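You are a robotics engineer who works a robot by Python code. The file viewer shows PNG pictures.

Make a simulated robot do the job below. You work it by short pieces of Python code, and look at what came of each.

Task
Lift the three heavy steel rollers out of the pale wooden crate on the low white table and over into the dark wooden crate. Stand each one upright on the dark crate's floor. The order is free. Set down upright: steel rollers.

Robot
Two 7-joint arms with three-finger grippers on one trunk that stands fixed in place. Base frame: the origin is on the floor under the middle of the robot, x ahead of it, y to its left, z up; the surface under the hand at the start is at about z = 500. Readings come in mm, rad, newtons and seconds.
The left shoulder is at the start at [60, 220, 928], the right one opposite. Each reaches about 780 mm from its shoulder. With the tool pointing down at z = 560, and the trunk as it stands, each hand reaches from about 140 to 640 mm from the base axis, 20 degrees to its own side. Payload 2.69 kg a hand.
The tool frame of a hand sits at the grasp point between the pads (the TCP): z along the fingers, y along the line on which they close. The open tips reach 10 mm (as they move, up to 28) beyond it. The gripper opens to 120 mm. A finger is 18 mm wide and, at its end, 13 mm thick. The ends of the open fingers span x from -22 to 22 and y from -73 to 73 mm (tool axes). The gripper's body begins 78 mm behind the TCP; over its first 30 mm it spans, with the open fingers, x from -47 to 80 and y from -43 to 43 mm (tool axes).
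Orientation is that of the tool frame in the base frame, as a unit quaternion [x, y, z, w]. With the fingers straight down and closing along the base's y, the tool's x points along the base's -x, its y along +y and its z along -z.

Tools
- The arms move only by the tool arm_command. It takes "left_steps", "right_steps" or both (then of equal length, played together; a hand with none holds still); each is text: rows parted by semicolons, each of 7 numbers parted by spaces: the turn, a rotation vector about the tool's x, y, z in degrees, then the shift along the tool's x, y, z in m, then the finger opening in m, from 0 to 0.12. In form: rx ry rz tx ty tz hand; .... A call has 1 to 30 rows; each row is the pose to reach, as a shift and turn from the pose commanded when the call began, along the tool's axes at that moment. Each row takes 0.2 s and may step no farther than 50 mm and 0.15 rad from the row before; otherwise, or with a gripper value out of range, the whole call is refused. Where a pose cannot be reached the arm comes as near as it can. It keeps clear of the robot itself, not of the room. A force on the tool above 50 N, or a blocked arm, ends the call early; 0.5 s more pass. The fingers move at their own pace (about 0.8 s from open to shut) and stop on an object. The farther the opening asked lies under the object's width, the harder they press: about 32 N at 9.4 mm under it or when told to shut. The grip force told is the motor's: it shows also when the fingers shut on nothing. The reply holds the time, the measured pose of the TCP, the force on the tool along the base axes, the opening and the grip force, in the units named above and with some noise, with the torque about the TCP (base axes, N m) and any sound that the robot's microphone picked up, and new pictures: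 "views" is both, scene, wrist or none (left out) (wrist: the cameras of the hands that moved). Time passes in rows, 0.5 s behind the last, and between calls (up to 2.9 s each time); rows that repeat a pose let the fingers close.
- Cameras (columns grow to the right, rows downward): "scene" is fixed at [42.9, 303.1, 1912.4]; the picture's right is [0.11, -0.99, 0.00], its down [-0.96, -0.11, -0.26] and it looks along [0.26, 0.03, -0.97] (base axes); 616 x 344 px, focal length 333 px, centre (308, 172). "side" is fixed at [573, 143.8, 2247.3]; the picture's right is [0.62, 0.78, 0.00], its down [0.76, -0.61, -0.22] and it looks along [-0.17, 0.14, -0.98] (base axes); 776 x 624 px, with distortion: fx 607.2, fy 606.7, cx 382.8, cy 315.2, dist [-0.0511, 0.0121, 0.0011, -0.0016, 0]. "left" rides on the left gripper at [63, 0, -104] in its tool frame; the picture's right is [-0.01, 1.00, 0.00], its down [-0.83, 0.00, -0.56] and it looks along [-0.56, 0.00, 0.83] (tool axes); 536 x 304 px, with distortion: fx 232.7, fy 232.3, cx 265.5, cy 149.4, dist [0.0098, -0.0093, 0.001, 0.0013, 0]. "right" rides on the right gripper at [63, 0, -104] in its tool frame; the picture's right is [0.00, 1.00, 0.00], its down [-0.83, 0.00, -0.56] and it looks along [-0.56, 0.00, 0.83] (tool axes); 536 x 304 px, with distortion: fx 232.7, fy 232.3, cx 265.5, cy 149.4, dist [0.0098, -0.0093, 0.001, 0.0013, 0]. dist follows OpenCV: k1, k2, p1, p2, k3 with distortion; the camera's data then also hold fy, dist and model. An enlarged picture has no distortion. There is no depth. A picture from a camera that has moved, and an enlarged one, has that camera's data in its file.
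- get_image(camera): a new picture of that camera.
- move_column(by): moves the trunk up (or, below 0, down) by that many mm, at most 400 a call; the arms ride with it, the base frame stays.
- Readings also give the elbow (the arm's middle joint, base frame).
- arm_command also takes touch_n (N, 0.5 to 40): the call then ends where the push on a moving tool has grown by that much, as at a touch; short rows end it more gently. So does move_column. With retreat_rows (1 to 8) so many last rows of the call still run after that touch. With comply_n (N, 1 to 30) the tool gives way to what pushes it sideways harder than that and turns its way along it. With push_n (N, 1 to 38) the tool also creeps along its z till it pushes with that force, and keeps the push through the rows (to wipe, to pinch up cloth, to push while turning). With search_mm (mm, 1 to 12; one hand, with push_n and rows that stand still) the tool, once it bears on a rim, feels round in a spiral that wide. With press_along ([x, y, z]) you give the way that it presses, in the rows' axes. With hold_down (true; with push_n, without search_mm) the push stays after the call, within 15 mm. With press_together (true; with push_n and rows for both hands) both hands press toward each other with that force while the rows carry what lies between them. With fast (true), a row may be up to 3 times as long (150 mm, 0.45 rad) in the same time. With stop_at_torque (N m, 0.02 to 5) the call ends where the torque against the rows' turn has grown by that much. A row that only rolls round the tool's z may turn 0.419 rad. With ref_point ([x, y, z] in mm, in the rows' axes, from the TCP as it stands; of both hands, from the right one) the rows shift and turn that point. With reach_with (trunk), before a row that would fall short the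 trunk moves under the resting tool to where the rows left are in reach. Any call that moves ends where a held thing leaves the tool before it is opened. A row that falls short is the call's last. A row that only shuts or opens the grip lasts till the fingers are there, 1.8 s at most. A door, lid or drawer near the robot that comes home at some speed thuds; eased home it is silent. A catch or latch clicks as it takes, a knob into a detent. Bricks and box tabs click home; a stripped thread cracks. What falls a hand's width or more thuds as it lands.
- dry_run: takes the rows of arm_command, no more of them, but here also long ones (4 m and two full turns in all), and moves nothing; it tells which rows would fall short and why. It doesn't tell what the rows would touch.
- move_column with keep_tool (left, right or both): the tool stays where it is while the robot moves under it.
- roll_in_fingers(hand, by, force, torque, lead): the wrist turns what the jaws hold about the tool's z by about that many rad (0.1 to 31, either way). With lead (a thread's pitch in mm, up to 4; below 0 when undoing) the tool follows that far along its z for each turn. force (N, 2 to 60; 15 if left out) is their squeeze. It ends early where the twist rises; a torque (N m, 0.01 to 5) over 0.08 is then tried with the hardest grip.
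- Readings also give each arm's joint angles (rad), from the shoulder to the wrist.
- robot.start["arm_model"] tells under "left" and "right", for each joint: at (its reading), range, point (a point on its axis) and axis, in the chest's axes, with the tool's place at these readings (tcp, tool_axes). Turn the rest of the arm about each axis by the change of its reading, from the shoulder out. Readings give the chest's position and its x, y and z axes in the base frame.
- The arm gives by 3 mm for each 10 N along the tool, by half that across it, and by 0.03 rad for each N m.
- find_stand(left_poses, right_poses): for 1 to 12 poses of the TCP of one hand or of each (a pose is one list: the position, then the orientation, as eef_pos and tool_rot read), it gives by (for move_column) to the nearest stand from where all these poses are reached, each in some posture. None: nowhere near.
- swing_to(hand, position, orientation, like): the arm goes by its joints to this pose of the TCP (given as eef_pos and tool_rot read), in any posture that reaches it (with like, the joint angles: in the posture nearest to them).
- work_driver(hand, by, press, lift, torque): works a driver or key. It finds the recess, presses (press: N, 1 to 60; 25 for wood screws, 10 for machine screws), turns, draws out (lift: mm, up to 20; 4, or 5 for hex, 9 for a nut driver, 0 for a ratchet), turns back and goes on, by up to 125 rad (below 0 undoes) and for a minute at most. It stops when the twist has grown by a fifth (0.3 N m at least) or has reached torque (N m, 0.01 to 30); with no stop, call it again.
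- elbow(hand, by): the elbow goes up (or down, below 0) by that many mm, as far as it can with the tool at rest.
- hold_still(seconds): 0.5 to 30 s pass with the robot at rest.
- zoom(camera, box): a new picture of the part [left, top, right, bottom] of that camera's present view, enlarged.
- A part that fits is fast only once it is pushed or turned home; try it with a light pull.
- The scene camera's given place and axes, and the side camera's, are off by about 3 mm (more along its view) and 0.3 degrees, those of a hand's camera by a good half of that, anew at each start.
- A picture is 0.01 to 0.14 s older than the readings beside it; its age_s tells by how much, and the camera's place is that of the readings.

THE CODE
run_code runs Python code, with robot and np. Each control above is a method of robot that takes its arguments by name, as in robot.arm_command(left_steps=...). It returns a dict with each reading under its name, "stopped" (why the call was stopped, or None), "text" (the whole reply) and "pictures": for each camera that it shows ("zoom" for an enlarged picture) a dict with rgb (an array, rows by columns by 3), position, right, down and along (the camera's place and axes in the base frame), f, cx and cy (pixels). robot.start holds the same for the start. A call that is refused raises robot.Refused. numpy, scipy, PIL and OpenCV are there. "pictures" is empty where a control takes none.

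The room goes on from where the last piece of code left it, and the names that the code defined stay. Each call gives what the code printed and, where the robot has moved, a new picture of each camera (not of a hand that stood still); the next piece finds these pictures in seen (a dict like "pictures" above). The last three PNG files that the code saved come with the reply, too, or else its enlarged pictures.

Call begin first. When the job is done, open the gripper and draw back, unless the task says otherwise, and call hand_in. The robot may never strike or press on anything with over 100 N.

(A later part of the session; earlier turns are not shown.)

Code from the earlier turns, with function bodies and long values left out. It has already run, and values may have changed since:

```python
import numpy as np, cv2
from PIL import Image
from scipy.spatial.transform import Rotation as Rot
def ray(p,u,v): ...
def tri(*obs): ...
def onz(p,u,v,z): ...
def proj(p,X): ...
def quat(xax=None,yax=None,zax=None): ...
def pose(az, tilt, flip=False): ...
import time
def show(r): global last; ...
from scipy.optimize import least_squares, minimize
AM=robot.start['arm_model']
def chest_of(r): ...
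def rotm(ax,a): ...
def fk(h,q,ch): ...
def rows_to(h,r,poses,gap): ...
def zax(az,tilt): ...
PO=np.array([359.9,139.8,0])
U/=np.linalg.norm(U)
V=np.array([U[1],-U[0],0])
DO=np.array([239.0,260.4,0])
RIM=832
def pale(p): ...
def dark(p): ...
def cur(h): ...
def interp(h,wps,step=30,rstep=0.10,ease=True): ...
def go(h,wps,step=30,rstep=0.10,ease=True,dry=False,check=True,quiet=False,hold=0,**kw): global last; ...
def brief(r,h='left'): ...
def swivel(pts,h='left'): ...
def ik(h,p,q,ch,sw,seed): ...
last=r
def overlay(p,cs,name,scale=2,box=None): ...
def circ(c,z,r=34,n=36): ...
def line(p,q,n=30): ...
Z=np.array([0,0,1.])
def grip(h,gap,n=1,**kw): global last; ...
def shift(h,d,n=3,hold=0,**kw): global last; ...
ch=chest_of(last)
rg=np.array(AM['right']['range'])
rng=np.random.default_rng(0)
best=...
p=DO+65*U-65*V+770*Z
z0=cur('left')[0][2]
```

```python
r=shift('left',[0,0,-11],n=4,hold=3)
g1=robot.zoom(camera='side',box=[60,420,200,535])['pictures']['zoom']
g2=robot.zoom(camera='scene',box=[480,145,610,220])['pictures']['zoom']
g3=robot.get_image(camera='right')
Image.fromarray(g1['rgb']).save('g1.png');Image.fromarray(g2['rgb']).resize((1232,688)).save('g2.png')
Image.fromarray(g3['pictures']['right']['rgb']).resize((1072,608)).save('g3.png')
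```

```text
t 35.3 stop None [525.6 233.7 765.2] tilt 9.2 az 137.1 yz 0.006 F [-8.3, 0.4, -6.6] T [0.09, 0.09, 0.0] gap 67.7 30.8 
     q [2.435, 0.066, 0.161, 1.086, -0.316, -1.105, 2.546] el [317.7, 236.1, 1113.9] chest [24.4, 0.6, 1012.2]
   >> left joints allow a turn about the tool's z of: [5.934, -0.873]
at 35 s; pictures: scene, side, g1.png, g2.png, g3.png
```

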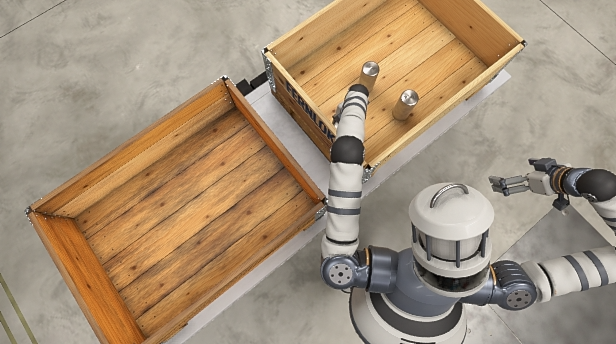

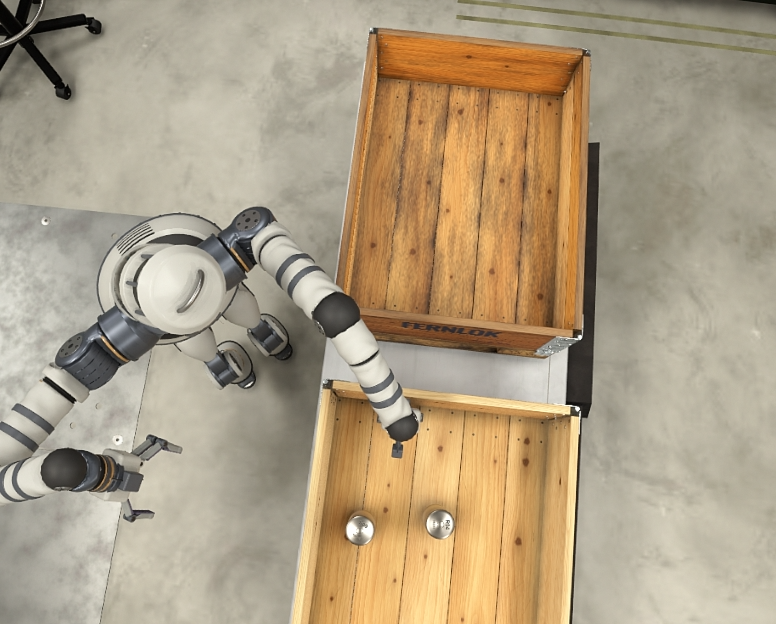

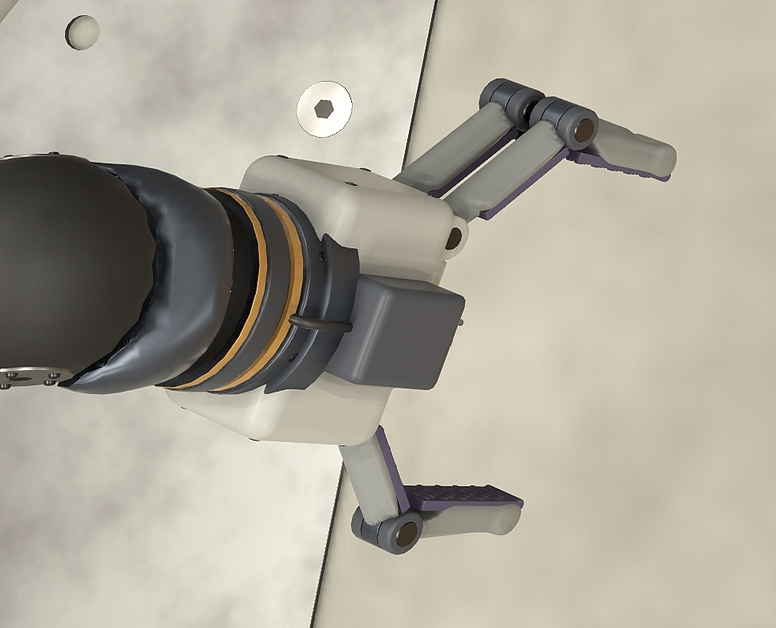

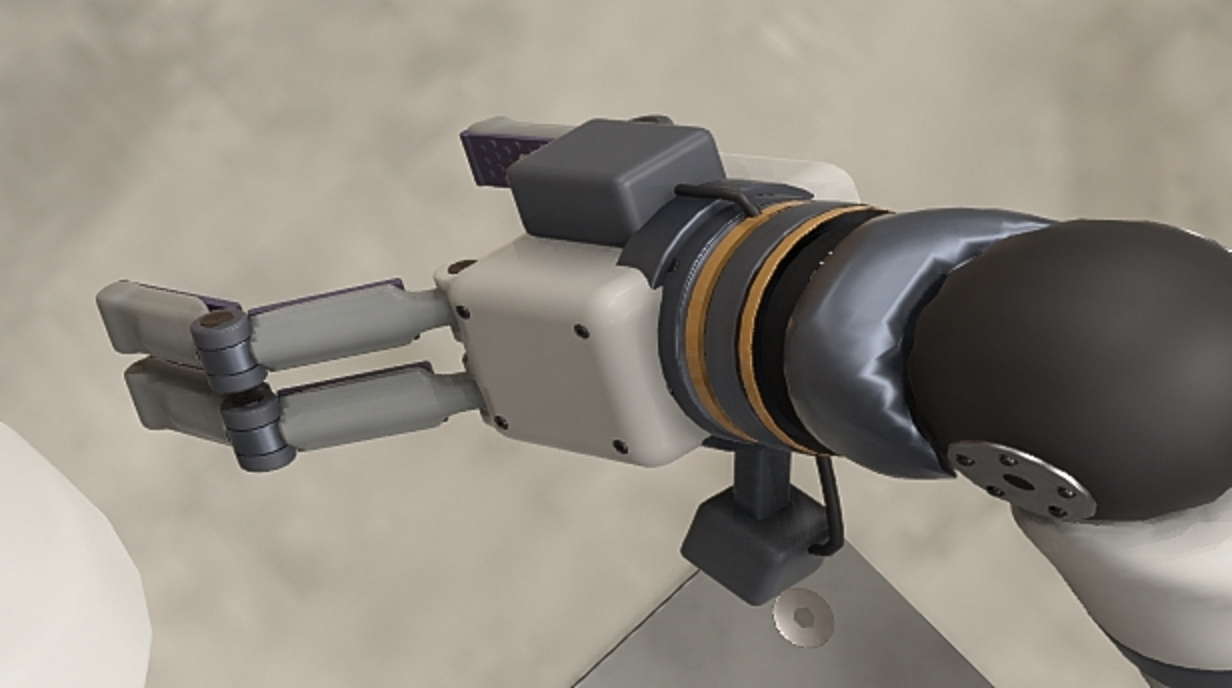

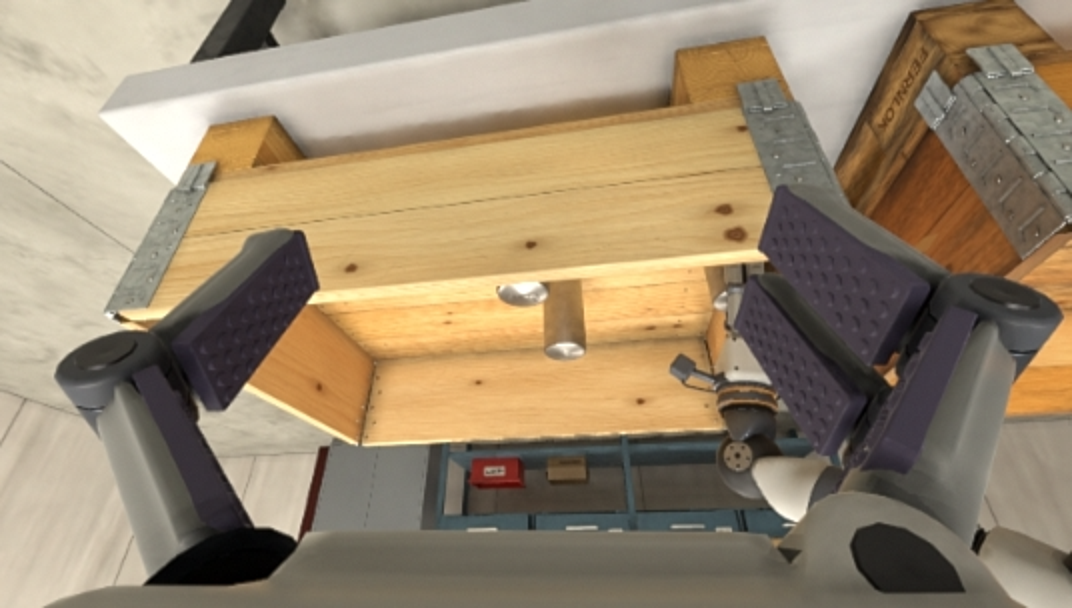

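```python
FLOOR=632.
def chest_at(z):
    zs=[837,877,937.2,999,1008.3,1070.4];xs=[58,54,44.5,29.8,26.5,-11.9];ps=[38,35.3,30.6,24.4,23.0,9.7]
    return np.array([np.interp(z,zs,xs),0,z]),rotm([0,1,0],np.radians(np.interp(z,zs,ps)))
BOX=np.array([[-5,15,-5,795],[576,596,-5,795],[-5,596,-5,15],[-5,596,775,795]],float)
def walldist(P):
    P=np.atleast_2d(P);out=[]
    for O,W in ((PO,V),(DO,-V)):
        u=(P-O)@U;v=(P-O)@W
        for b in BOX:
            du=np.maximum(b[0]-u,u-b[1]);dv=np.maximum(b[2]-v,v-b[3]);dz=P[:,2]-RIM
            d=np.stack([du,dv,dz],1);out.append(np.linalg.norm(np.maximum(d,0),axis=1)+np.minimum(d.max(1),0))
    return np.min(out,0)
def cyldist(P,c):
    P=np.atleast_2d(P);dr=np.hypot(P[:,0]-c[0],P[:,1]-c[1])-34;dz=P[:,2]-780
    d=np.stack([dr,dz],1);return np.linalg.norm(np.maximum(d,0),axis=1)+np.minimum(d.max(1),0)
def handpts(gap):
    g=gap/2;tip=26 if gap<90 else 14
    pts=[[x,y,z] for x in (-22,22) for y in (-(g+13),g+13) for z in (tip,0)]
    pts+=[[x,y,tip-46] for x in (-25,25) for y in (-(g+19),g+19)]
    pts+=[[x,y,z] for x in (-30,0,30) for y in (-43,0,43) for z in (-78,-108,-140)]
    pts+=[[x,y,z] for x in (-47,85) for y in (-20,20) for z in (-88,-135)]
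    return np.array(pts,float)
def clear(pts,p,R,gap=68,others=()):
    arm=np.vstack([np.linspace(pts[1],pts[3],10),np.linspace(pts[3],pts[5],14),np.linspace(pts[5],p-R[:,2]*140,5)])
    H=handpts(gap)@R.T+p
    ca=walldist(arm).min()-40;chd=walldist(H).min()
    co=min([min(cyldist(arm,c).min()-40,cyldist(H,c).min()) for c in others]+[999])
    return ca,chd,co,H[:,2].min()-FLOOR
def arm_geo(p,R,ch,sw):
    s=ch[0]+ch[1]@np.array([20,220.2,0]);w=p-R[:,2]*220.4;D=np.linalg.norm(w-s);n=(w-s)/D
    l1,l2=292.5,270.2
    if D>l1+l2-0.5: return None,D
    a_=(l1*l1-l2*l2+D*D)/(2*D);h_=np.sqrt(max(l1*l1-a_*a_,0))
    up=Z-n*n[2];up/=np.linalg.norm(up);out=np.cross(up,n)
    e=s+n*a_+h_*(np.cos(np.radians(sw))*up+np.sin(np.radians(sw))*out)
    return np.array([s,s,s,e,e,w,w]),D
def cradle(c,az,t,flip,phi,hg=76,off=3,floor=None,lift=0):
    # pose of the TCP with the roller (base centre c) tipped by phi toward the two-finger side
    fl=FLOOR if floor is None else floor
    R0=Rot.from_quat(pose(az,t,flip)).as_matrix();y=R0[:,1]
    B=np.array([c[0],c[1],fl]);p0=B+hg*Z-off*R0[:,2];E=B+33*y
    Rp=rotm(np.cross(Z,y),np.radians(phi))
    return E+Rp@(p0-E)+lift*Z,Rp@R0,E+Rp@(B-E)+lift*Z,Rp@Z
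def rollpts(B,ax):
    e1=np.cross(ax,[0.3,0.9,0.1]);e1/=np.linalg.norm(e1);e2=np.cross(ax,e1)
    return np.array([B+ax*h+34*(np.cos(t)*e1+np.sin(t)*e2) for h in (0,148) for t in np.linspace(0,6.28,12,endpoint=False)])
def score(c,az,t,flip,cz,sw=10,others=()):
    ch=chest_at(cz);m=999;Dm=0;mr=999
    for phi,gap in ((0,100),(30,68),(56,68)):
        p,R,B,ax=cradle(c,az,t,flip,phi);pts,D=arm_geo(p,R,ch,sw);Dm=max(D,Dm)
        if pts is None: return -999,Dm,0
        ca,chd,co,fl=clear(pts,p,R,gap,others);m=min(m,ca,chd,co);mr=min(mr,walldist(rollpts(B,ax)).min())
    return m,Dm,mr
res=[]
for cz in (937,999):
  for t in (55,):
    for flip in (True,False):
      for u in range(70,380,30):
        for v in range(70,400,30):
          c=PO+u*U+v*V
          for az in range(-75,76,15):
            m,D,mr=score(c,az,t,flip,cz)
            if m>5 and D<548 and mr>15: res.append((round(m),round(D),round(mr),cz,t,flip,u,v,az,c[:2].round()))
res.sort(key=lambda x:-x[0])
for fl in (True,False):
    for x in [x for x in res if x[5]==fl][:22]: print(x)
```

```text
at 35 s; pictures: none, as the robot has not moved
```

```python
res=[];t0=time.time()
for cz in (877,937,999):
  for t in (40,55):
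    for flip in (True,False):
      for u in range(70,380,40):
        for v in range(70,420,40):
          c=PO+u*U+v*V
          for az in range(-90,91,15):
            m,D,mr=score(c,az,t,flip,cz,sw=0)
            if m>-30 and D<558 and mr>5: res.append((round(m),round(D),round(mr),cz,t,flip,u,v,az,c[:2].round()))
res.sort(key=lambda x:-x[0]);print(time.time()-t0)
for t in (40,55):
  for fl in (True,False):
    for x in [x for x in res if x[5]==fl and x[4]==t][:10]: print(x)
```

```text
40.118547439575195
(14, 557, 141, 877, 40, True, 350, 190, -30, array([742., 252.]))
(4, 548, 141, 937, 40, True, 350, 190, -15, array([742., 252.]))
(2, 538, 141, 877, 40, True, 350, 190, -15, array([742., 252.]))
(-3, 514, 101, 877, 40, True, 350, 150, -15, array([714., 281.]))
(-3, 529, 101, 877, 40, True, 350, 150, 0, array([714., 281.]))
(-3, 525, 101, 937, 40, True, 350, 150, -15, array([714., 281.]))
(-3, 547, 101, 999, 40, True, 350, 150, -15, array([714., 281.]))
(-5, 548, 101, 937, 40, True, 350, 150, 0, array([714., 281.]))
(-8, 535, 141, 937, 40, True, 310, 190, -30, array([714., 224.]))
(-8, 558, 141, 999, 40, True, 310, 190, -30, array([714., 224.]))
(-7, 556, 101, 937, 40, False, 150, 350, 0, array([713.,  -2.]))
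(-9, 547, 101, 877, 40, False, 150, 350, 0, array([713.,  -2.]))
(-12, 537, 61, 877, 40, False, 110, 350, -15, array([685., -30.]))
(-14, 558, 101, 877, 40, False, 150, 310, 30, array([685.,  26.]))
(-19, 556, 61, 937, 40, False, 110, 350, -15, array([685., -30.]))
(-20, 534, 61, 877, 40, False, 110, 350, 0, array([685., -30.]))
(-20, 530, 61, 937, 40, False, 110, 310, -15, array([657.,  -2.]))
(-20, 543, 61, 937, 40, False, 110, 350, 0, array([685., -30.]))
(-21, 510, 61, 877, 40, False, 110, 310, -15, array([657.,  -2.]))
(-22, 548, 21, 877, 40, False, 70, 310, -30, array([628., -30.]))
(-2, 542, 181, 937, 55, True, 350, 230, -15, array([770., 224.]))
(-3, 543, 143, 877, 55, True, 310, 270, -30, array([770., 168.]))
(-3, 526, 181, 877, 55, True, 350, 230, -15, array([770., 224.]))
(-7, 545, 99, 877, 55, True, 270, 270, -45, array([742., 139.]))
(-9, 525, 21, 877, 55, True, 70, 70, 45, array([459., 140.]))
(-9, 370, 19, 877, 55, True, 190, 70, -45, array([544., 224.]))
(-9, 407, 21, 877, 55, True, 230, 70, -45, array([572., 253.]))
(-9, 445, 21, 877, 55, True, 270, 70, -45, array([601., 281.]))
(-9, 482, 21, 877, 55, True, 310, 70, -45, array([629., 309.]))
(-9, 520, 21, 877, 55, True, 350, 70, -45, array([657., 337.]))
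(-9, 438, 21, 877, 55, False, 70, 70, -45, array([459., 140.]))
(-9, 454, 19, 877, 55, False, 70, 190, 45, array([544.,  55.]))
(-9, 494, 21, 877, 55, False, 70, 230, 45, array([572.,  26.]))
(-9, 534, 21, 877, 55, False, 70, 270, 45, array([600.,  -2.]))
(-9, 475, 21, 877, 55, False, 110, 70, -45, array([487., 168.]))
(-9, 462, 21, 937, 55, False, 70, 70, -45, array([459., 140.]))
(-9, 468, 19, 937, 55, False, 70, 190, 45, array([544.,  55.]))
(-9, 508, 21, 937, 55, False, 70, 230, 45, array([572.,  26.]))
(-9, 547, 21, 937, 55, False, 70, 270, 45, array([600.,  -2.]))
(-9, 498, 21, 937, 55, False, 110, 70, -45, array([487., 168.]))
at 35 s; pictures: none, as the robot has not moved
```

```python
def rollpath(c,az,t,flip,rho=76,t1=None,az1=None,hg=76,off=4,floor=None,n=38):
    fl=FLOOR if floor is None else floor
    t1=t if t1 is None else t1;az1=az if az1 is None else az1
    R0=Rot.from_quat(pose(az,t,flip)).as_matrix();B=np.array([c[0],c[1],fl],float)
    p=B+hg*Z-off*R0[:,2];bt=R0.T@(B-p);at=R0.T@Z
    sg=-1 if flip else 1
    def Rs(s): return Rot.from_quat(pose(az+(az1-az)*s,t+(t1-t)*s,flip)).as_matrix()@rotm([0,0,1],sg*np.radians(rho*s))
    def low(R):
        ax=R@at;d=-Z+ax*ax[2];d/=np.linalg.norm(d);return bt+33.5*(R.T@d)
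    out=[(p.copy(),R0,B,Z)];Rp=R0
    for i in range(1,n+1):
        R=Rs(i/n);e=low(Rs((i-0.5)/n))
        p=p+Rp@e-R@e;p[2]=fl-(R@low(R))[2];Rp=R
        out.append((p.copy(),R,p+R@bt,R@at))
    return out
for fl in (True,False):
    for p,R,B,ax in rollpath([0,0],0,56,fl,t1=58,n=8)[::2]:
        print(p,'yz %.2f lean %.0f'%(R[2,1],np.degrees(np.arccos(ax[2]))),'fingerfloor %.0f'%((handpts(68)@R.T+p)[:,2].min()-FLOOR),'wrist',p-220.4*R[:,2])
cache={}
def score2(c,az,t,flip,cz,sw=0,others=(),daz=0):
    k=(az,t,flip,daz)
    if k not in cache: cache[k]=rollpath([0,0],az,t,flip,t1=max(t,58),az1=az+daz,n=8)
    ch=chest_at(cz);m=999;Dm=0;mr=999;o=np.array([c[0],c[1],0])
    for i,gap in ((8,68),(0,100),(4,68)):
        p,R,B,ax=cache[k][i];p=p+o;B=B+o;pts,D=arm_geo(p,R,ch,sw);Dm=max(D,Dm)
        if pts is None or pts[5][2]<0: return -999,Dm,0
        ca,chd,co,fl=clear(pts,p,R,gap,others);m=min(m,ca,chd,co);mr=min(mr,walldist(rollpts(B,ax)).min())
        if m<0: break
    return m,Dm,mr
res=[];t0=time.time()
for cz in (900,937,999):
    for flip in (True,False):
      for u in range(70,400,30):
        for v in range(70,420,30):
          c=PO+u*U+v*V
          for az in range(-90,91,10):
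            m,D,mr=score2(c,az,56,flip,cz)
            if m>0 and D<555 and mr>15: res.append((round(m),round(D),round(mr),cz,flip,u,v,az,c[:2].round()))
res.sort(key=lambda x:-x[0]);print(time.time()-t0)
for fl in (True,False):
    for x in [x for x in res if x[4]==fl][:20]: print(x)
```

```text
[ -3.316   0.    710.237] yz 0.00 lean 0 fingerfloor 45 wrist [-186.036    0.     833.483]
[  0.139  22.249 716.454] yz 0.27 lean 16 fingerfloor 40 wrist [-183.65    22.249  838.101]
[ -0.562  45.184 716.479] yz 0.52 lean 32 fingerfloor 32 wrist [-185.405   45.184  836.517]
[ -5.099  66.353 710.449] yz 0.71 lean 47 fingerfloor 21 wrist [-190.983   66.353  828.87 ]
[-12.728  83.521 699.2  ] yz 0.82 lean 62 fingerfloor 10 wrist [-199.638   83.521  815.994]
[ -3.316   0.    710.237] yz 0.00 lean 0 fingerfloor 45 wrist [-186.036    0.     833.483]
[  0.139 -22.249 716.454] yz 0.27 lean 16 fingerfloor 40 wrist [-183.65   -22.249  838.101]
[ -0.562 -45.184 716.479] yz 0.52 lean 32 fingerfloor 32 wrist [-185.405  -45.184  836.517]
[ -5.099 -66.353 710.449] yz 0.71 lean 47 fingerfloor 21 wrist [-190.983  -66.353  828.87 ]
[-12.728 -83.521 699.2  ] yz 0.82 lean 62 fingerfloor 10 wrist [-199.638  -83.521  815.994]
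23.718828201293945
(26, 537, 106, 900, True, 280, 280, 20, array([756., 139.]))
(26, 547, 106, 937, True, 280, 280, 20, array([756., 139.]))
(25, 547, 73, 900, True, 310, 250, 30, array([756., 182.]))
(24, 546, 42, 900, True, 310, 220, 40, array([735., 203.]))
(23, 546, 181, 900, True, 250, 340, 0, array([777.,  76.]))
(23, 547, 142, 900, True, 280, 310, 10, array([777., 118.]))
(23, 536, 171, 937, True, 220, 340, -10, array([756.,  54.]))
(22, 526, 171, 900, True, 220, 340, -10, array([756.,  54.]))
(22, 532, 73, 900, True, 280, 250, 30, array([735., 160.]))
(22, 542, 73, 937, True, 280, 250, 30, array([735., 160.]))
(21, 532, 142, 900, True, 250, 310, 10, array([756.,  97.]))
(21, 552, 106, 900, True, 310, 280, 20, array([777., 160.]))
(21, 516, 151, 937, True, 220, 310, 0, array([735.,  76.]))
(21, 542, 142, 937, True, 250, 310, 10, array([756.,  97.]))
(20, 506, 151, 900, True, 220, 310, 0, array([735.,  76.]))
(20, 528, 141, 937, True, 190, 340, -20, array([735.,  33.]))
(19, 518, 141, 900, True, 190, 340, -20, array([735.,  33.]))
(19, 542, 141, 900, True, 190, 370, -20, array([756.,  12.]))
(19, 531, 151, 937, True, 250, 310, 0, array([756.,  97.]))
(19, 541, 42, 937, True, 280, 220, 40, array([714., 182.]))
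(28, 540, 141, 937, False, 340, 190, 20, array([735., 245.]))
(27, 528, 141, 900, False, 340, 190, 20, array([735., 245.]))
(27, 523, 151, 937, False, 310, 250, 0, array([756., 182.]))
(27, 536, 171, 937, False, 340, 220, 10, array([756., 224.]))
(26, 513, 151, 900, False, 310, 250, 0, array([756., 182.]))
(25, 531, 73, 900, False, 250, 310, -30, array([756.,  97.]))
(25, 536, 111, 900, False, 340, 160, 30, array([714., 267.]))
(25, 524, 171, 900, False, 340, 220, 10, array([756., 224.]))
(25, 542, 73, 937, False, 250, 310, -30, array([756.,  97.]))
(25, 541, 142, 937, False, 310, 280, -10, array([777., 160.]))
(24, 529, 42, 900, False, 220, 310, -40, array([735.,  76.]))
(24, 539, 106, 900, False, 280, 310, -20, array([777., 118.]))
(24, 530, 142, 900, False, 310, 280, -10, array([777., 160.]))
(24, 539, 42, 937, False, 220, 310, -40, array([735.,  76.]))
(23, 528, 106, 937, False, 280, 280, -20, array([756., 139.]))
(23, 550, 106, 937, False, 280, 310, -20, array([777., 118.]))
(23, 547, 111, 937, False, 340, 160, 30, array([714., 267.]))
(22, 517, 106, 900, False, 280, 280, -20, array([756., 139.]))
(22, 544, 141, 900, False, 370, 190, 20, array([756., 267.]))
(22, 541, 16, 937, False, 190, 310, -50, array([713.,  54.]))
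at 35 s; pictures: none, as the robot has not moved
```

```python
r=shift('left',[1.0,0,-2],n=2,hold=2)
r=grip('left',0.075,2)
r=grip('left',0.10,2)
p,q=cur('left')
r=go('left',[(p+[0,0,60]+V*4,q),(p+[0,0,150]+V*15,q)],step=20)
def rollpath(c,az,t,flip=False,rho=76,t1=None,az1=None,hg=76,off=4,floor=None,n=38):
    fl=FLOOR if floor is None else floor
    t1=t if t1 is None else t1;az1=az if az1 is None else az1
    R0=Rot.from_quat(pose(az,t,flip)).as_matrix();B=np.array([c[0],c[1],fl],float)
    p=B+hg*Z-off*R0[:,2];bt=R0.T@(B-p);at=R0.T@Z
    sg=1 if flip else -1
    def Rs(s): return Rot.from_quat(pose(az+(az1-az)*s,t+(t1-t)*s,flip)).as_matrix()@rotm([0,0,1],sg*np.radians(rho*s))
    def low(R):
        ax=R@at;d=-Z+ax*ax[2];d/=np.linalg.norm(d);return bt+33.5*(R.T@d)
    out=[(p.copy(),R0,B,Z)];Rp=R0
    for i in range(1,n+1):
        R=Rs(i/n);e=low(Rs((i-0.5)/n))
        p=p+Rp@e-R@e;p[2]=fl-(R@low(R))[2];Rp=R
        out.append((p.copy(),R,p+R@bt,R@at))
    return out
cache={}
for p,R,B,ax in rollpath([0,0],0,56,False,t1=58,n=8)[::2]:
    print(p,'yz %.2f lean %.0f'%(R[2,1],np.degrees(np.arccos(ax[2]))),'fingerfloor %.0f'%((handpts(68)@R.T+p)[:,2].min()-FLOOR),'wrist',p-220.4*R[:,2])
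RP={'R04':np.array([783.,145]),'R09':np.array([678.,-9]),'R05':np.array([526.,234.5])}
for c in ([783,145],[765,145],[750,140]):
  for cz in (900,937,970):
    for sw in (-15,0,15):
        print(c,cz,sw,[(az,)+tuple(int(x) for x in score2(c,az,56,False,cz,sw,others=[RP['R05'],RP['R09']])[:2]) for az in (0,10,15,20,25,30)])
```

```text
t 36.2 stop None [525.7 233.7 765.2] tilt 9.2 az 137.1 yz 0.006 F [-10.2, 0.9, -1.4] T [0.07, 0.1, 0.01] gap 67.7 29.9 
     q [2.431, 0.066, 0.161, 1.08, -0.316, -1.108, 2.545] el [314.5, 234.8, 1110.6] chest [23.9, 0.5, 1012.2]
   >> left joints allow a turn about the tool's z of: [5.934, -0.873]
t 37.7 stop None [528.  233.7 764.5] tilt 9.3 az 135.7 yz 0.002 F [-0.4, -0.3, 0.3] T [0.01, 0.0, 0.01] gap 74.5 0.2 
     q [2.429, 0.065, 0.159, 1.075, -0.314, -1.108, 2.543] el [314.5, 234.8, 1110.6] chest [24.6, 0.4, 1012.2]
   >> left joints allow a turn about the tool's z of: [5.934, -0.873]
t 38.6 stop None [526.2 233.2 763.1] tilt 9.3 az 136.6 yz 0.004 F [0.4, -0.6, 0.2] T [-0.02, 0.0, -0.04] gap 99.6 0.1 
     q [2.433, 0.065, 0.157, 1.084, -0.314, -1.105, 2.545] el [318.2, 232.1, 1112.8] chest [24.7, 0.4, 1012.2]
   >> left joints allow a turn about the tool's z of: [5.934, -0.873]
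t 41.1 stop None [536.4 223.  913.4] tilt 8.9 az 137.9 yz 0.008 F [-0.9, -0.2, 0.2] T [0.03, 0.01, 0.03] gap 99.6 0.1 
     q [2.602, 0.028, 0.162, 0.836, -0.241, -1.508, 2.471] el [294.3, 220.5, 1153.6] chest [24.7, 0.4, 1012.1]
   >> left joints allow a turn about the tool's z of: [5.76, -0.698]
[ -3.316   0.    710.237] yz 0.00 lean 0 fingerfloor 45 wrist [-186.036    0.     833.483]
[  0.139  22.249 716.454] yz -0.27 lean 16 fingerfloor 40 wrist [-183.65    22.249  838.101]
[ -0.562  45.184 716.479] yz -0.52 lean 32 fingerfloor 32 wrist [-185.405   45.184  836.517]
[ -5.099  66.353 710.449] yz -0.71 lean 47 fingerfloor 21 wrist [-190.983   66.353  828.87 ]
[-12.728  83.521 699.2  ] yz -0.82 lean 62 fingerfloor 10 wrist [-199.638   83.521  815.994]
[783, 145] 900 -15 [(0, 3, 538), (10, 5, 546), (15, 13, 553), (20, -2, 561), (25, -999, 571), (30, -999, 582)]
[783, 145] 900 0 [(0, 0, 538), (10, 5, 546), (15, 13, 553), (20, 0, 561), (25, -999, 571), (30, -999, 582)]
[783, 145] 900 15 [(0, -4, 521), (10, 5, 546), (15, 13, 553), (20, 0, 561), (25, -999, 571), (30, -999, 582)]
[783, 145] 937 -15 [(0, 3, 548), (10, 5, 556), (15, -999, 563), (20, -999, 571), (25, -999, 581), (30, -999, 592)]
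[783, 145] 937 0 [(0, 1, 548), (10, 5, 556), (15, -999, 563), (20, -999, 571), (25, -999, 581), (30, -999, 592)]
[783, 145] 937 15 [(0, -3, 533), (10, 5, 556), (15, -999, 563), (20, -999, 571), (25, -999, 581), (30, -999, 592)]
[783, 145] 970 -15 [(0, 0, 548), (10, -999, 570), (15, -999, 576), (20, -999, 584), (25, -999, 594), (30, -999, 605)]
[783, 145] 970 0 [(0, -2, 548), (10, -999, 570), (15, -999, 576), (20, -999, 584), (25, -999, 594), (30, -999, 605)]
[783, 145] 970 15 [(0, -5, 548), (10, -999, 570), (15, -999, 576), (20, -999, 584), (25, -999, 594), (30, -999, 605)]
[765, 145] 900 -15 [(0, -5, 503), (10, -4, 493), (15, 3, 535), (20, 15, 544), (25, 9, 554), (30, -999, 565)]
[765, 145] 900 0 [(0, -5, 503), (10, -4, 493), (15, 3, 535), (20, 15, 544), (25, 13, 554), (30, -999, 565)]
[765, 145] 900 15 [(0, -6, 503), (10, -4, 493), (15, 3, 535), (20, 15, 544), (25, 15, 554), (30, -999, 565)]
[765, 145] 937 -15 [(0, -5, 515), (10, -4, 505), (15, 3, 545), (20, 15, 554), (25, -999, 564), (30, -999, 575)]
[765, 145] 937 0 [(0, -5, 515), (10, -4, 505), (15, 3, 545), (20, 15, 554), (25, -999, 564), (30, -999, 575)]
[765, 145] 937 15 [(0, -5, 515), (10, -4, 505), (15, 3, 545), (20, 15, 554), (25, -999, 564), (30, -999, 575)]
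[765, 145] 970 -15 [(0, -5, 531), (10, -4, 520), (15, 3, 559), (20, -999, 567), (25, -999, 577), (30, -999, 588)]
[765, 145] 970 0 [(0, -5, 531), (10, -4, 520), (15, 3, 559), (20, -999, 567), (25, -999, 577), (30, -999, 588)]
[765, 145] 970 15 [(0, -5, 531), (10, -4, 520), (15, 3, 559), (20, -999, 567), (25, -999, 577), (30, -999, 588)]
[750, 140] 900 -15 [(0, -13, 488), (10, -8, 478), (15, 0, 476), (20, 11, 531), (25, 13, 541), (30, 3, 552)]
[750, 140] 900 0 [(0, -13, 488), (10, -8, 478), (15, 0, 476), (20, 11, 531), (25, 18, 541), (30, 7, 552)]
[750, 140] 900 15 [(0, -13, 488), (10, -8, 478), (15, 0, 476), (20, 11, 531), (25, 22, 541), (30, 10, 552)]
[750, 140] 937 -15 [(0, -13, 501), (10, -8, 490), (15, 0, 489), (20, 11, 541), (25, 13, 551), (30, -999, 562)]
[750, 140] 937 0 [(0, -13, 501), (10, -8, 490), (15, 0, 489), (20, 11, 541), (25, 17, 551), (30, -999, 562)]
[750, 140] 937 15 [(0, -13, 501), (10, -8, 490), (15, 0, 489), (20, 11, 541), (25, 20, 551), (30, -999, 562)]
[750, 140] 970 -15 [(0, -13, 516), (10, -8, 506), (15, 0, 505), (20, 11, 555), (25, -999, 564), (30, -999, 576)]
[750, 140] 970 0 [(0, -13, 516), (10, -8, 506), (15, 0, 505), (20, 11, 555), (25, -999, 564), (30, -999, 576)]
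[750, 140] 970 15 [(0, -13, 516), (10, -8, 506), (15, 0, 505), (20, 11, 555), (25, -999, 564), (30, -999, 576)]
at 41 s; pictures: scene, left, side
```

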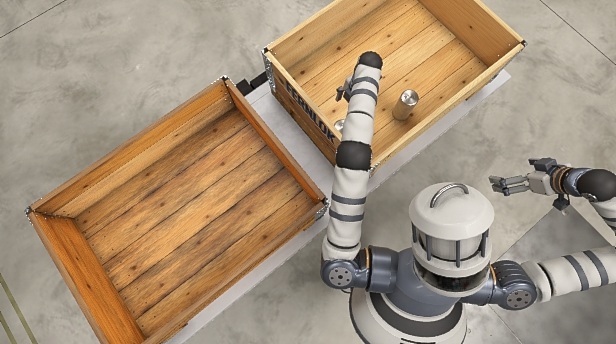

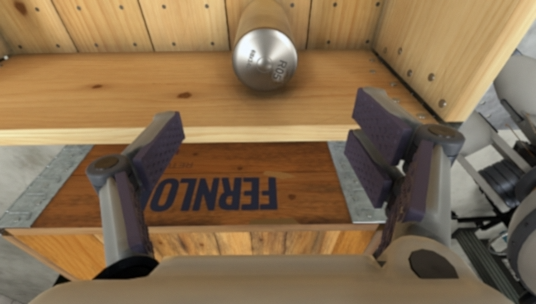

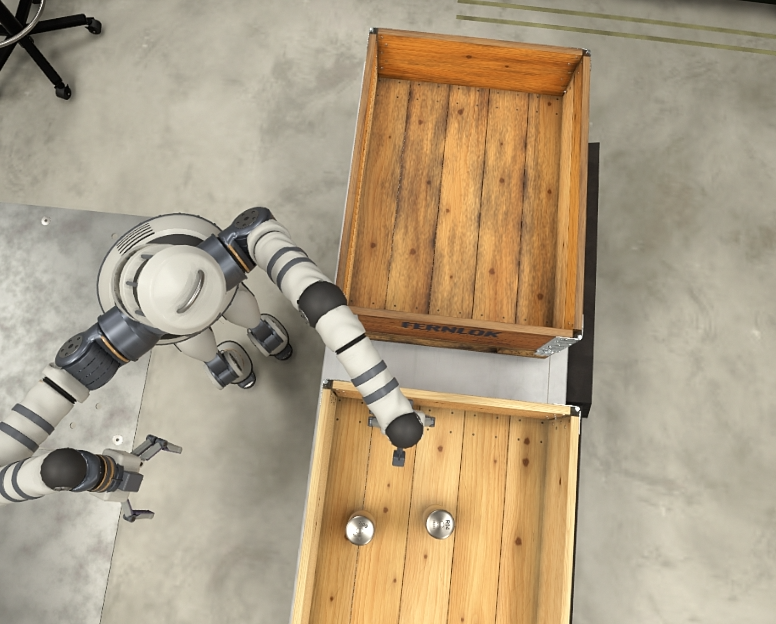

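```python
def search(cs,others,flips=(False,True),czs=(900,937),azs=range(-60,61,5),dazs=(-30,-15,0,15,30),sws=(0,),Dmax=553,top=10,t=56):
    res=[]
    for c in cs:
      for cz in czs:
        for flip in flips:
          for az in azs:
            for daz in dazs:
              for sw in sws:
                m,D,mr=score2(c,az,t,flip,cz,sw,others,daz)
                if m>0 and D<Dmax and mr>12:
                    o=np.array([c[0],c[1],0]);ro=999
                    for p,R,B,ax in cache[(az,t,flip,daz)][::2]:
                        for oc in others: ro=min(ro,cyldist(rollpts(B+o,ax),oc).min(),cyldist(B+o+ax*74,oc)[0]-34)
                    if ro>12: res.append((round(m),round(D),round(mr),round(ro),'cz',cz,flip,'c',tuple(np.round(c[:2]).tolist()),'az',az,daz,'sw',sw))
    res.sort(key=lambda x:-x[0])
    for fl in flips:
        for x in [x for x in res if x[6]==fl][:top]: print(x)
    return res
print('R04 in place');_=search([RP['R04']],[RP['R05'],RP['R09']],top=6)
print('R04 dragged');_=search([np.array([x,y]) for x in (740,760) for y in (110,145,180)],[RP['R05'],RP['R09']],top=8)
print('R09 in place');_=search([RP['R09']],[RP['R05']],top=5,azs=range(-80,30,5))
print('R09 moved');_=search([np.array([x,y]) for x in (700,730,755) for y in (0,35,70)],[RP['R05']],top=8,azs=range(-60,30,5))
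```

```text
R04 in place
(31, 546, 125, 115, 'cz', 900, False, 'c', (783.0, 145.0), 'az', 10, 15, 'sw', 0)
(30, 542, 129, 116, 'cz', 900, False, 'c', (783.0, 145.0), 'az', 0, 30, 'sw', 0)
(28, 541, 132, 118, 'cz', 900, False, 'c', (783.0, 145.0), 'az', -5, 30, 'sw', 0)
(28, 551, 132, 118, 'cz', 937, False, 'c', (783.0, 145.0), 'az', -5, 30, 'sw', 0)
(28, 552, 129, 116, 'cz', 937, False, 'c', (783.0, 145.0), 'az', 0, 30, 'sw', 0)
(27, 546, 127, 109, 'cz', 900, False, 'c', (783.0, 145.0), 'az', 5, 30, 'sw', 0)
R04 dragged
(40, 530, 113, 93, 'cz', 937, False, 'c', (760, 145), 'az', 0, 30, 'sw', 0)
(38, 520, 113, 93, 'cz', 900, False, 'c', (760, 145), 'az', 0, 30, 'sw', 0)
(37, 531, 106, 84, 'cz', 900, False, 'c', (760, 145), 'az', 15, 15, 'sw', 0)
(37, 541, 106, 84, 'cz', 937, False, 'c', (760, 145), 'az', 15, 15, 'sw', 0)
(37, 533, 85, 80, 'cz', 937, False, 'c', (760, 180), 'az', 10, 30, 'sw', 0)
(36, 523, 85, 80, 'cz', 900, False, 'c', (760, 180), 'az', 10, 30, 'sw', 0)
(34, 528, 116, 101, 'cz', 937, False, 'c', (760, 145), 'az', -5, 30, 'sw', 0)
(33, 523, 147, 77, 'cz', 900, False, 'c', (760, 110), 'az', -15, 30, 'sw', 0)
(19, 514, 147, 14, 'cz', 900, True, 'c', (760, 180), 'az', 0, -15, 'sw', 0)
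(19, 526, 155, 21, 'cz', 900, True, 'c', (760, 180), 'az', 15, -30, 'sw', 0)
(19, 524, 147, 14, 'cz', 937, True, 'c', (760, 180), 'az', 0, -15, 'sw', 0)
(19, 536, 155, 21, 'cz', 937, True, 'c', (760, 180), 'az', 15, -30, 'sw', 0)
(14, 513, 145, 13, 'cz', 900, True, 'c', (740, 180), 'az', 20, -30, 'sw', 0)
(14, 523, 145, 13, 'cz', 937, True, 'c', (740, 180), 'az', 20, -30, 'sw', 0)
(13, 520, 152, 18, 'cz', 900, True, 'c', (760, 180), 'az', 10, -30, 'sw', 0)
(13, 531, 152, 18, 'cz', 937, True, 'c', (760, 180), 'az', 10, -30, 'sw', 0)
R09 in place
(35, 513, 71, 149, 'cz', 937, False, 'c', (678.0, -9.0), 'az', -50, 30, 'sw', 0)
(34, 502, 71, 149, 'cz', 900, False, 'c', (678.0, -9.0), 'az', -50, 30, 'sw', 0)
(34, 524, 71, 159, 'cz', 937, False, 'c', (678.0, -9.0), 'az', -55, 30, 'sw', 0)
(32, 513, 71, 159, 'cz', 900, False, 'c', (678.0, -9.0), 'az', -55, 30, 'sw', 0)
(28, 525, 71, 170, 'cz', 900, False, 'c', (678.0, -9.0), 'az', -60, 30, 'sw', 0)
R09 moved
(38, 532, 139, 146, 'cz', 937, False, 'c', (730, 35), 'az', -35, 30, 'sw', 0)
(36, 533, 93, 163, 'cz', 937, False, 'c', (700, 0), 'az', -50, 30, 'sw', 0)
(36, 523, 93, 153, 'cz', 937, False, 'c', (700, 0), 'az', -45, 30, 'sw', 0)
(36, 537, 114, 170, 'cz', 937, False, 'c', (730, 0), 'az', -30, 15, 'sw', 0)
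(36, 521, 139, 146, 'cz', 900, False, 'c', (730, 35), 'az', -35, 30, 'sw', 0)
(36, 519, 139, 137, 'cz', 937, False, 'c', (730, 35), 'az', -20, 15, 'sw', 0)
(36, 516, 163, 116, 'cz', 937, False, 'c', (730, 70), 'az', -25, 30, 'sw', 0)
(36, 540, 181, 140, 'cz', 937, False, 'c', (755, 70), 'az', -25, 30, 'sw', 0)
(37, 538, 56, 212, 'cz', 937, True, 'c', (755, 70), 'az', -25, -15, 'sw', 0)
(36, 535, 62, 214, 'cz', 937, True, 'c', (755, 70), 'az', -10, -30, 'sw', 0)
(35, 527, 56, 212, 'cz', 900, True, 'c', (755, 70), 'az', -25, -15, 'sw', 0)
(35, 525, 62, 214, 'cz', 900, True, 'c', (755, 70), 'az', -10, -30, 'sw', 0)
(33, 545, 38, 226, 'cz', 937, True, 'c', (755, 35), 'az', -20, -30, 'sw', 0)
(32, 534, 38, 226, 'cz', 900, True, 'c', (755, 35), 'az', -20, -30, 'sw', 0)
(32, 526, 63, 214, 'cz', 900, True, 'c', (755, 70), 'az', -5, -30, 'sw', 0)
(32, 536, 63, 214, 'cz', 937, True, 'c', (755, 70), 'az', -5, -30, 'sw', 0)
at 41 s; pictures: none, as the robot has not moved
```

```python
def Q(R): return Rot.from_matrix(R).as_quat()
def trace(path,ch,sw,seed,others=(),gap=68):
    x=np.array(seed,float)
    for p,R,*_ in path:
        x,e,s,pts=ik('left',p,Q(R),ch,sw,x)
        print(p.round(),'q',x.round(2),'err %.1f sw %.0f'%(e,s),'clr',np.round(clear(pts,p,R,gap,others)))
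    return x
x=trace(rollpath(RP['R04'],4,56,t1=58,az1=28,n=8)[::2],chest_at(900),0,[2.2,0,0,0.7,-0.8,-0.3,0.8],[RP['R05'],RP['R09']])
print('dark')
res=[]
for cz in (937,999):
  for u in range(100,480,50):
    for w in range(130,650,50):
      c=DO+u*U-w*V
      for az in range(20,150,15):
        for daz in (0,30):
          m,D,mr=score2(c,az,56,False,cz,0,(),daz)
          if m>35 and D<535 and mr>30: res.append((round(m),round(D),round(mr),cz,u,w,az,daz,c[:2].round(),round(np.hypot(c[0]-55,c[1]-220))))
res.sort(key=lambda x:x[-1])
seenuv=set()
for x in res:
    if (x[4],x[5]) in seenuv: continue
    seenuv.add((x[4],x[5]));print(max([y for y in res if y[4:6]==x[4:6]],key=lambda y:y[0]))
```

```text
[780. 145. 710.] q [ 2.42 -0.16  0.04  0.77 -1.08 -0.22  1.21] err 0.0 sw 0 clr [ 34. 152.  57.  45.]
[783. 167. 716.] q [ 2.41 -0.15  0.04  0.72 -1.11 -0.31  1.61] err 0.0 sw 0 clr [ 33. 151.  59.  40.]
[777. 189. 716.] q [ 2.43 -0.15  0.04  0.76 -1.24 -0.38  2.13] err 0.0 sw -0 clr [ 34. 141.  56.  32.]
[764. 206. 710.] q [ 2.45 -0.15  0.05  0.84 -1.38 -0.46  2.67] err 0.0 sw -0 clr [ 34. 129.  51.  21.]
[747. 215. 699.] q [ 2.43 -0.28 -0.21  0.86 -1.06 -0.45  3.  ] err 4.2 sw -16 clr [ 32. 123.  54.  10.]
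dark
(36, 314, 32, 937, 200, 280, 110, 30, array([183., 600.]), 401)
(81, 414, 56, 937, 200, 330, 140, 30, array([148., 635.]), 425)
(41, 281, 90, 937, 250, 230, 80, 30, array([254., 600.]), 429)
(58, 318, 82, 937, 250, 280, 95, 30, array([218., 635.]), 446)
(84, 421, 56, 937, 200, 380, 140, 30, array([112., 671.]), 454)
(49, 380, 81, 937, 300, 130, 20, 0, array([360., 564.]), 460)
(74, 431, 131, 999, 300, 180, 20, 0, array([324., 600.]), 466)
(86, 396, 82, 999, 250, 330, 110, 30, array([183., 671.]), 468)
(73, 460, 181, 999, 300, 230, 20, 0, array([289., 635.]), 477)
(84, 435, 56, 937, 200, 430, 140, 30, array([ 77., 706.]), 487)
(91, 365, 140, 999, 300, 280, 80, 30, array([254., 671.]), 492)
(128, 495, 106, 999, 250, 380, 140, 30, array([148., 706.]), 495)
(49, 422, 81, 937, 350, 130, 20, 0, array([395., 600.]), 510)
(107, 371, 132, 937, 300, 330, 95, 30, array([218., 706.]), 513)
(99, 447, 131, 937, 350, 180, 20, 0, array([360., 635.]), 515)
(84, 453, 56, 937, 200, 480, 140, 30, array([ 42., 742.]), 522)
(132, 506, 106, 999, 250, 430, 140, 30, array([112., 741.]), 525)
(109, 496, 163, 999, 350, 230, 20, 0, array([324., 670.]), 525)
(133, 448, 132, 999, 300, 380, 110, 30, array([183., 741.]), 537)
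(111, 392, 181, 999, 350, 280, 65, 30, array([289., 706.]), 539)
(131, 475, 89, 999, 250, 480, 125, 30, array([ 77., 777.]), 557)
(131, 417, 187, 999, 350, 330, 80, 30, array([254., 741.]), 558)
(84, 477, 56, 937, 200, 530, 140, 30, array([  6., 777.]), 559)
(49, 465, 81, 937, 400, 130, 20, 0, array([430., 635.]), 560)
(144, 460, 132, 999, 300, 430, 110, 30, array([148., 777.]), 564)
(99, 428, 112, 937, 400, 180, 20, 30, array([395., 670.]), 564)
(131, 425, 127, 999, 400, 230, 50, 30, array([360., 706.]), 573)
(149, 456, 182, 999, 350, 380, 95, 30, array([219., 777.]), 580)
(132, 437, 131, 999, 400, 280, 65, 30, array([325., 741.]), 587)
(131, 495, 89, 999, 250, 530, 125, 30, array([ 42., 812.]), 592)
(138, 477, 132, 999, 300, 480, 110, 30, array([113., 812.]), 595)
(84, 504, 56, 937, 200, 580, 140, 30, array([-29., 812.]), 598)
(135, 452, 131, 999, 400, 330, 65, 30, array([289., 777.]), 604)
(146, 470, 182, 999, 350, 430, 95, 30, array([183., 812.]), 606)
(49, 509, 63, 937, 450, 130, 20, 0, array([466., 670.]), 609)
(82, 439, 79, 937, 450, 180, 50, 0, array([431., 706.]), 614)
(85, 445, 85, 937, 450, 230, 65, 0, array([395., 741.]), 622)
(135, 471, 131, 999, 400, 380, 65, 30, array([254., 812.]), 624)
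(130, 499, 132, 999, 300, 530, 110, 30, array([ 77., 848.]), 628)
(119, 520, 89, 999, 250, 580, 125, 30, array([  6., 848.]), 630)
(138, 489, 182, 999, 350, 480, 95, 30, array([148., 847.]), 634)
(85, 455, 85, 937, 450, 280, 65, 0, array([360., 776.]), 634)
(81, 494, 39, 937, 200, 630, 125, 30, array([-64., 848.]), 639)
(127, 495, 131, 999, 400, 430, 65, 30, array([219., 847.]), 648)
(85, 474, 85, 937, 450, 330, 65, 0, array([325., 812.]), 650)
(115, 524, 131, 999, 300, 580, 110, 30, array([ 42., 883.]), 663)
(126, 513, 174, 999, 350, 530, 95, 30, array([113., 883.]), 665)
(87, 518, 81, 999, 250, 630, 110, 30, array([-29., 883.]), 668)
(85, 499, 85, 937, 450, 380, 65, 0, array([289., 847.]), 670)
(123, 518, 137, 999, 400, 480, 80, 30, array([183., 883.]), 675)
(85, 518, 81, 937, 450, 430, 65, 30, array([254., 883.]), 692)
(86, 526, 108, 937, 350, 580, 80, 30, array([ 77., 918.]), 699)
(78, 526, 74, 937, 300, 630, 95, 30, array([  7., 918.]), 700)
(83, 529, 137, 937, 400, 530, 80, 30, array([148., 918.]), 704)
at 41 s; pictures: none, as the robot has not moved
```

```python
r=go('left',[([500,240,1010],pose(135,8))])
ch=chest_of(last)
x,e,s,pts=ik('left',np.array([670,150,1020]),pose(15,56),ch,0,np.array([2.42,-0.16,0.04,0.77,2.4,0.6,-2.2]));print(x,e,s)
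r=robot.swing_to(hand='left',position=[670,150,1020],orientation=list(map(float,pose(15,56))),like=list(map(float,x)));last=r;brief(r)
```

```text
t 42.8 stop None [ 501.   238.  1010.2] tilt 7.9 az 133.5 yz -0.003 F [1.0, 1.2, 0.9] T [-0.03, 0.0, 0.0] gap 99.6 0.1 
     q [2.822, 0.075, 0.18, 0.904, -0.265, -1.649, 2.447] el [255.5, 234.4, 1206.0] chest [23.9, 0.5, 1013.7]
   >> left joints allow a turn about the tool's z of: [5.76, -0.873]
[ 2.866 -0.16   0.2    1.26   2.136  0.507 -1.89 ] 8.071011151315131e-13 2.2181962549286965e-12
t 47.1 stop None [ 670.   149.7 1019.9] tilt 55.9 az 15.0 yz -0.000 F [-0.7, 0.1, 0.2] T [0.0, -0.01, 0.01] gap 99.6 0.0 
     q [2.866, -0.11, 0.274, 1.26, 2.03, 0.56, -1.848] el [243.9, 178.2, 1210.3] chest [25.6, -0.5, 1011.0]
at 47 s; pictures: scene, left, side
```

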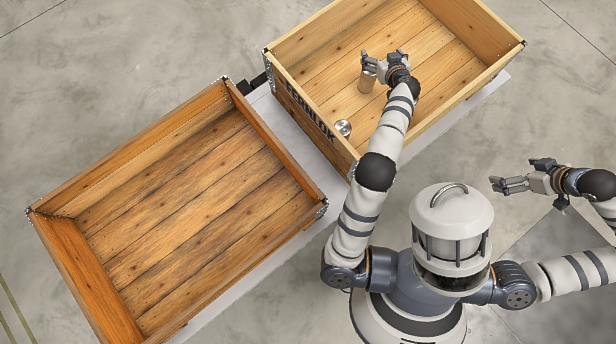

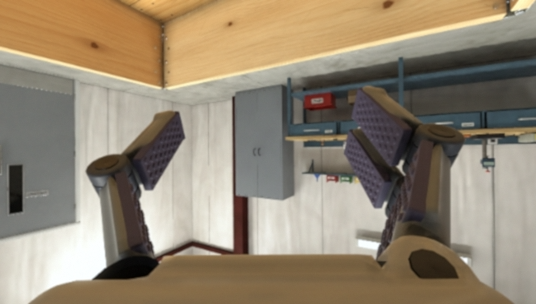

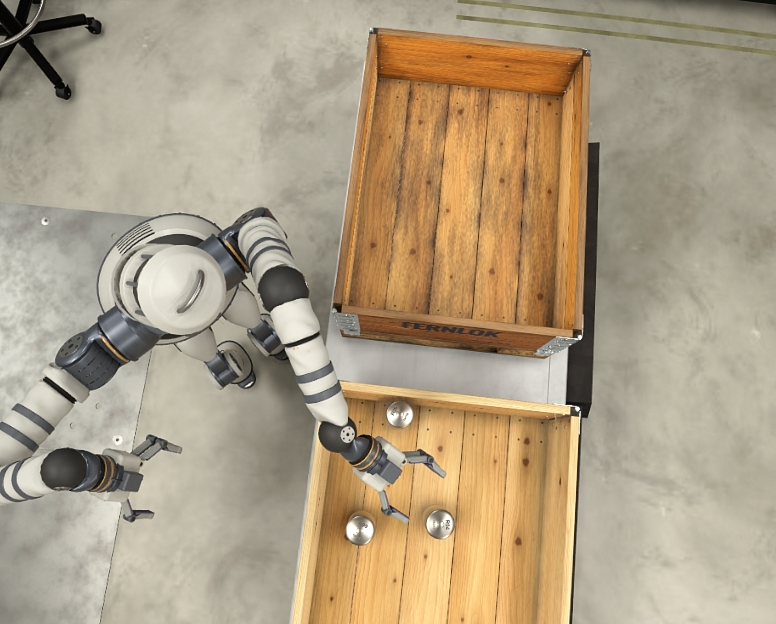

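```python
r=robot.move_column(by=-70);show(r)
r=robot.move_column(by=-40);show(r)
def clr(others=(),gap=None):
    p,R,pts,_=fk('left',last['left_joint angles'],chest_of(last))
    pm,qm=cur('left');print('   clr arm/hand/other/floor',np.round(clear(pts,pm,Rot.from_quat(qm).as_matrix(),gap or last['left_finger_gap'],others)),'D %.0f sw %.0f'%(np.linalg.norm(pts[5]-pts[1]),swivel(pts)),'fk-meas',(p-pm).round(1))
clr(RP.values())
d=go('right',[([500,-220,960],pose(55,25))],dry=True)
```

```text
t 48.6 stopped None
left [669.8 149.2 951.4] [-0.115  0.876  0.064  0.465] F [-0.4, -0.5, 0.0] T [-0.02, -0.01, -0.03] gap 99.6 0.0 
    q [2.922, 0.168, 0.702, 1.354, 1.525, 0.88, -1.702] el [276.9, 251.7, 1126.8]
right [ 341.3 -230.7  959.4] [-0.292  0.932  0.069  0.205] F [0.1, 0.9, -0.2] T [-0.01, -0.01, -0.01] gap 119.9 0.2 
    q [2.913, 1.225, 1.604, 2.162, 2.098, 1.646, -2.683] el [146.2, -488.2, 1023.1]
chest [43.0, -0.2, 939.3] 30.5 [0.0, 1.0, 0.0] [-302.0, 136.0]
t 49.8 stopped None
left [670.9 151.4 911.2] [-0.115  0.876  0.064  0.465] F [0.4, -0.4, 0.3] T [-0.01, 0.01, -0.02] gap 99.6 0.0 
    q [2.929, 0.232, 0.808, 1.395, 1.421, 0.963, -1.679] el [286.0, 265.7, 1078.5]
right [ 341.4 -230.7  917.8] [-0.292  0.932  0.069  0.205] F [1.2, 0.1, -0.5] T [-0.01, -0.01, 0.03] gap 119.9 0.1 
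    q [2.96, 1.241, 1.613, 2.189, 2.105, 1.646, -2.669] el [148.2, -486.3, 981.2]
chest [48.6, 1.7, 902.5] 33.2 [0.0, 1.0, 0.0] [-262.0, 176.0]
   clr arm/hand/other/floor [105. 106. 124. 253.] D 466 sw 41 fk-meas [-1.9 -0.4 -0.7]
DRY 8 right hand would fall short: row 6, 7, 8 (row 6: joint 6, 7 at its end (1 is at the shoulder); short by 29.0 mm and 0.07 rad; another posture of the arm reaches the last pose; with reach_with the robot looks for a place from which the rows are in reach)
at 50 s; pictures: scene, right, left, side
```

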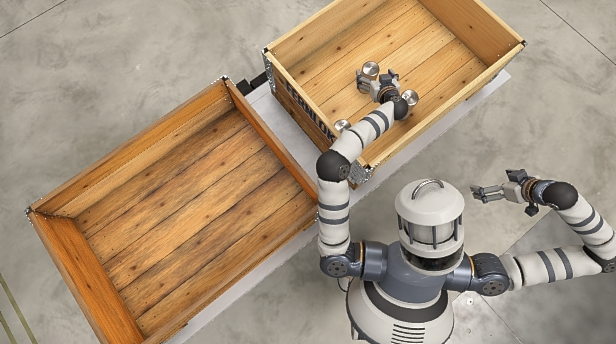

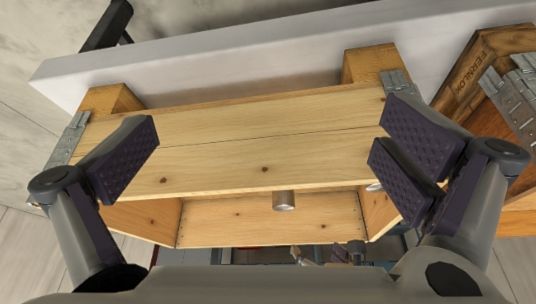

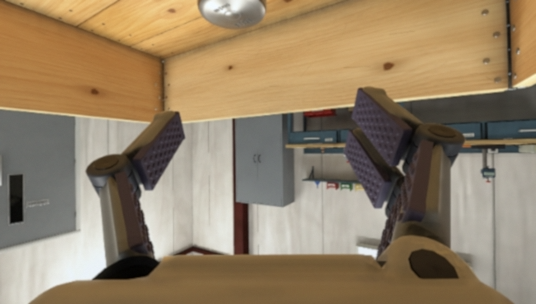

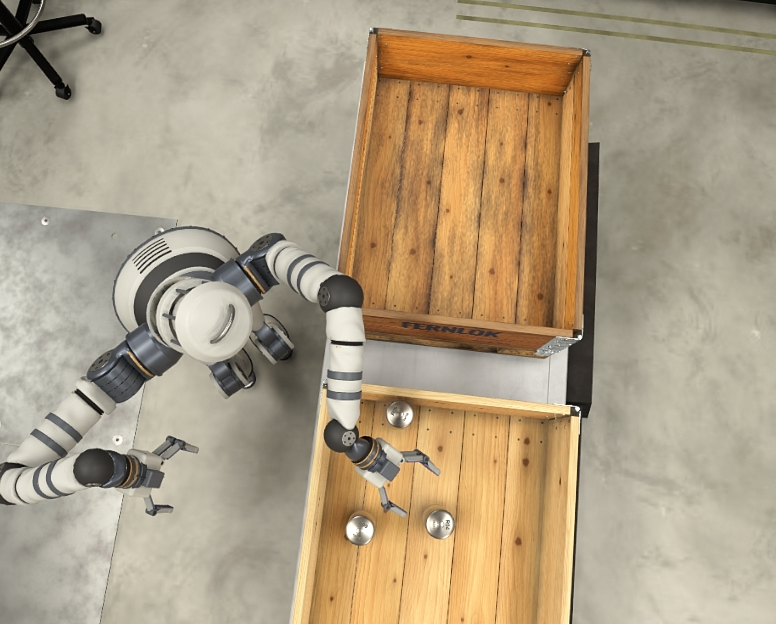

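```python
def chest_at(z):
    zs=[837,902.5,937.2,999,1008.3,1070.4];xs=[54,48.6,44.5,29.8,26.5,-11.9];ps=[37,33.2,30.6,24.4,23.0,9.7]
    return np.array([np.interp(z,zs,xs),0,z]),rotm([0,1,0],np.radians(np.interp(z,zs,ps)))
for p,az,t in (([540,-200,940],40,30),([560,-210,950],40,35),([560,-230,930],45,32)):
    d=go('right',[(p,pose(az,t))],dry=True)
```

```text
DRY 9 right hand would fall short: row 8, 9 (row 8: joint 7 at its end (1 is at the shoulder); short by 9.0 mm and 0.017 rad; another posture of the arm reaches the last pose; with reach_with the robot looks for a place from which the rows are in reach)
DRY 10 right hand would fall short: row 8, 9, 10 (row 8: joint 7 at its end (1 is at the shoulder); short by 14.0 mm and 0.017 rad; another posture of the arm reaches the last pose; with reach_with the robot looks for a place from which the rows are in reach)
DRY 10 right hand would fall short: row 7, 8, 9, 10 (row 7: joint 7 at its end (1 is at the shoulder); short by 20.0 mm and 0.017 rad; another posture of the arm reaches the last pose; with reach_with the robot looks for a place from which the rows are in reach)
at 50 s; pictures: scene, side
```

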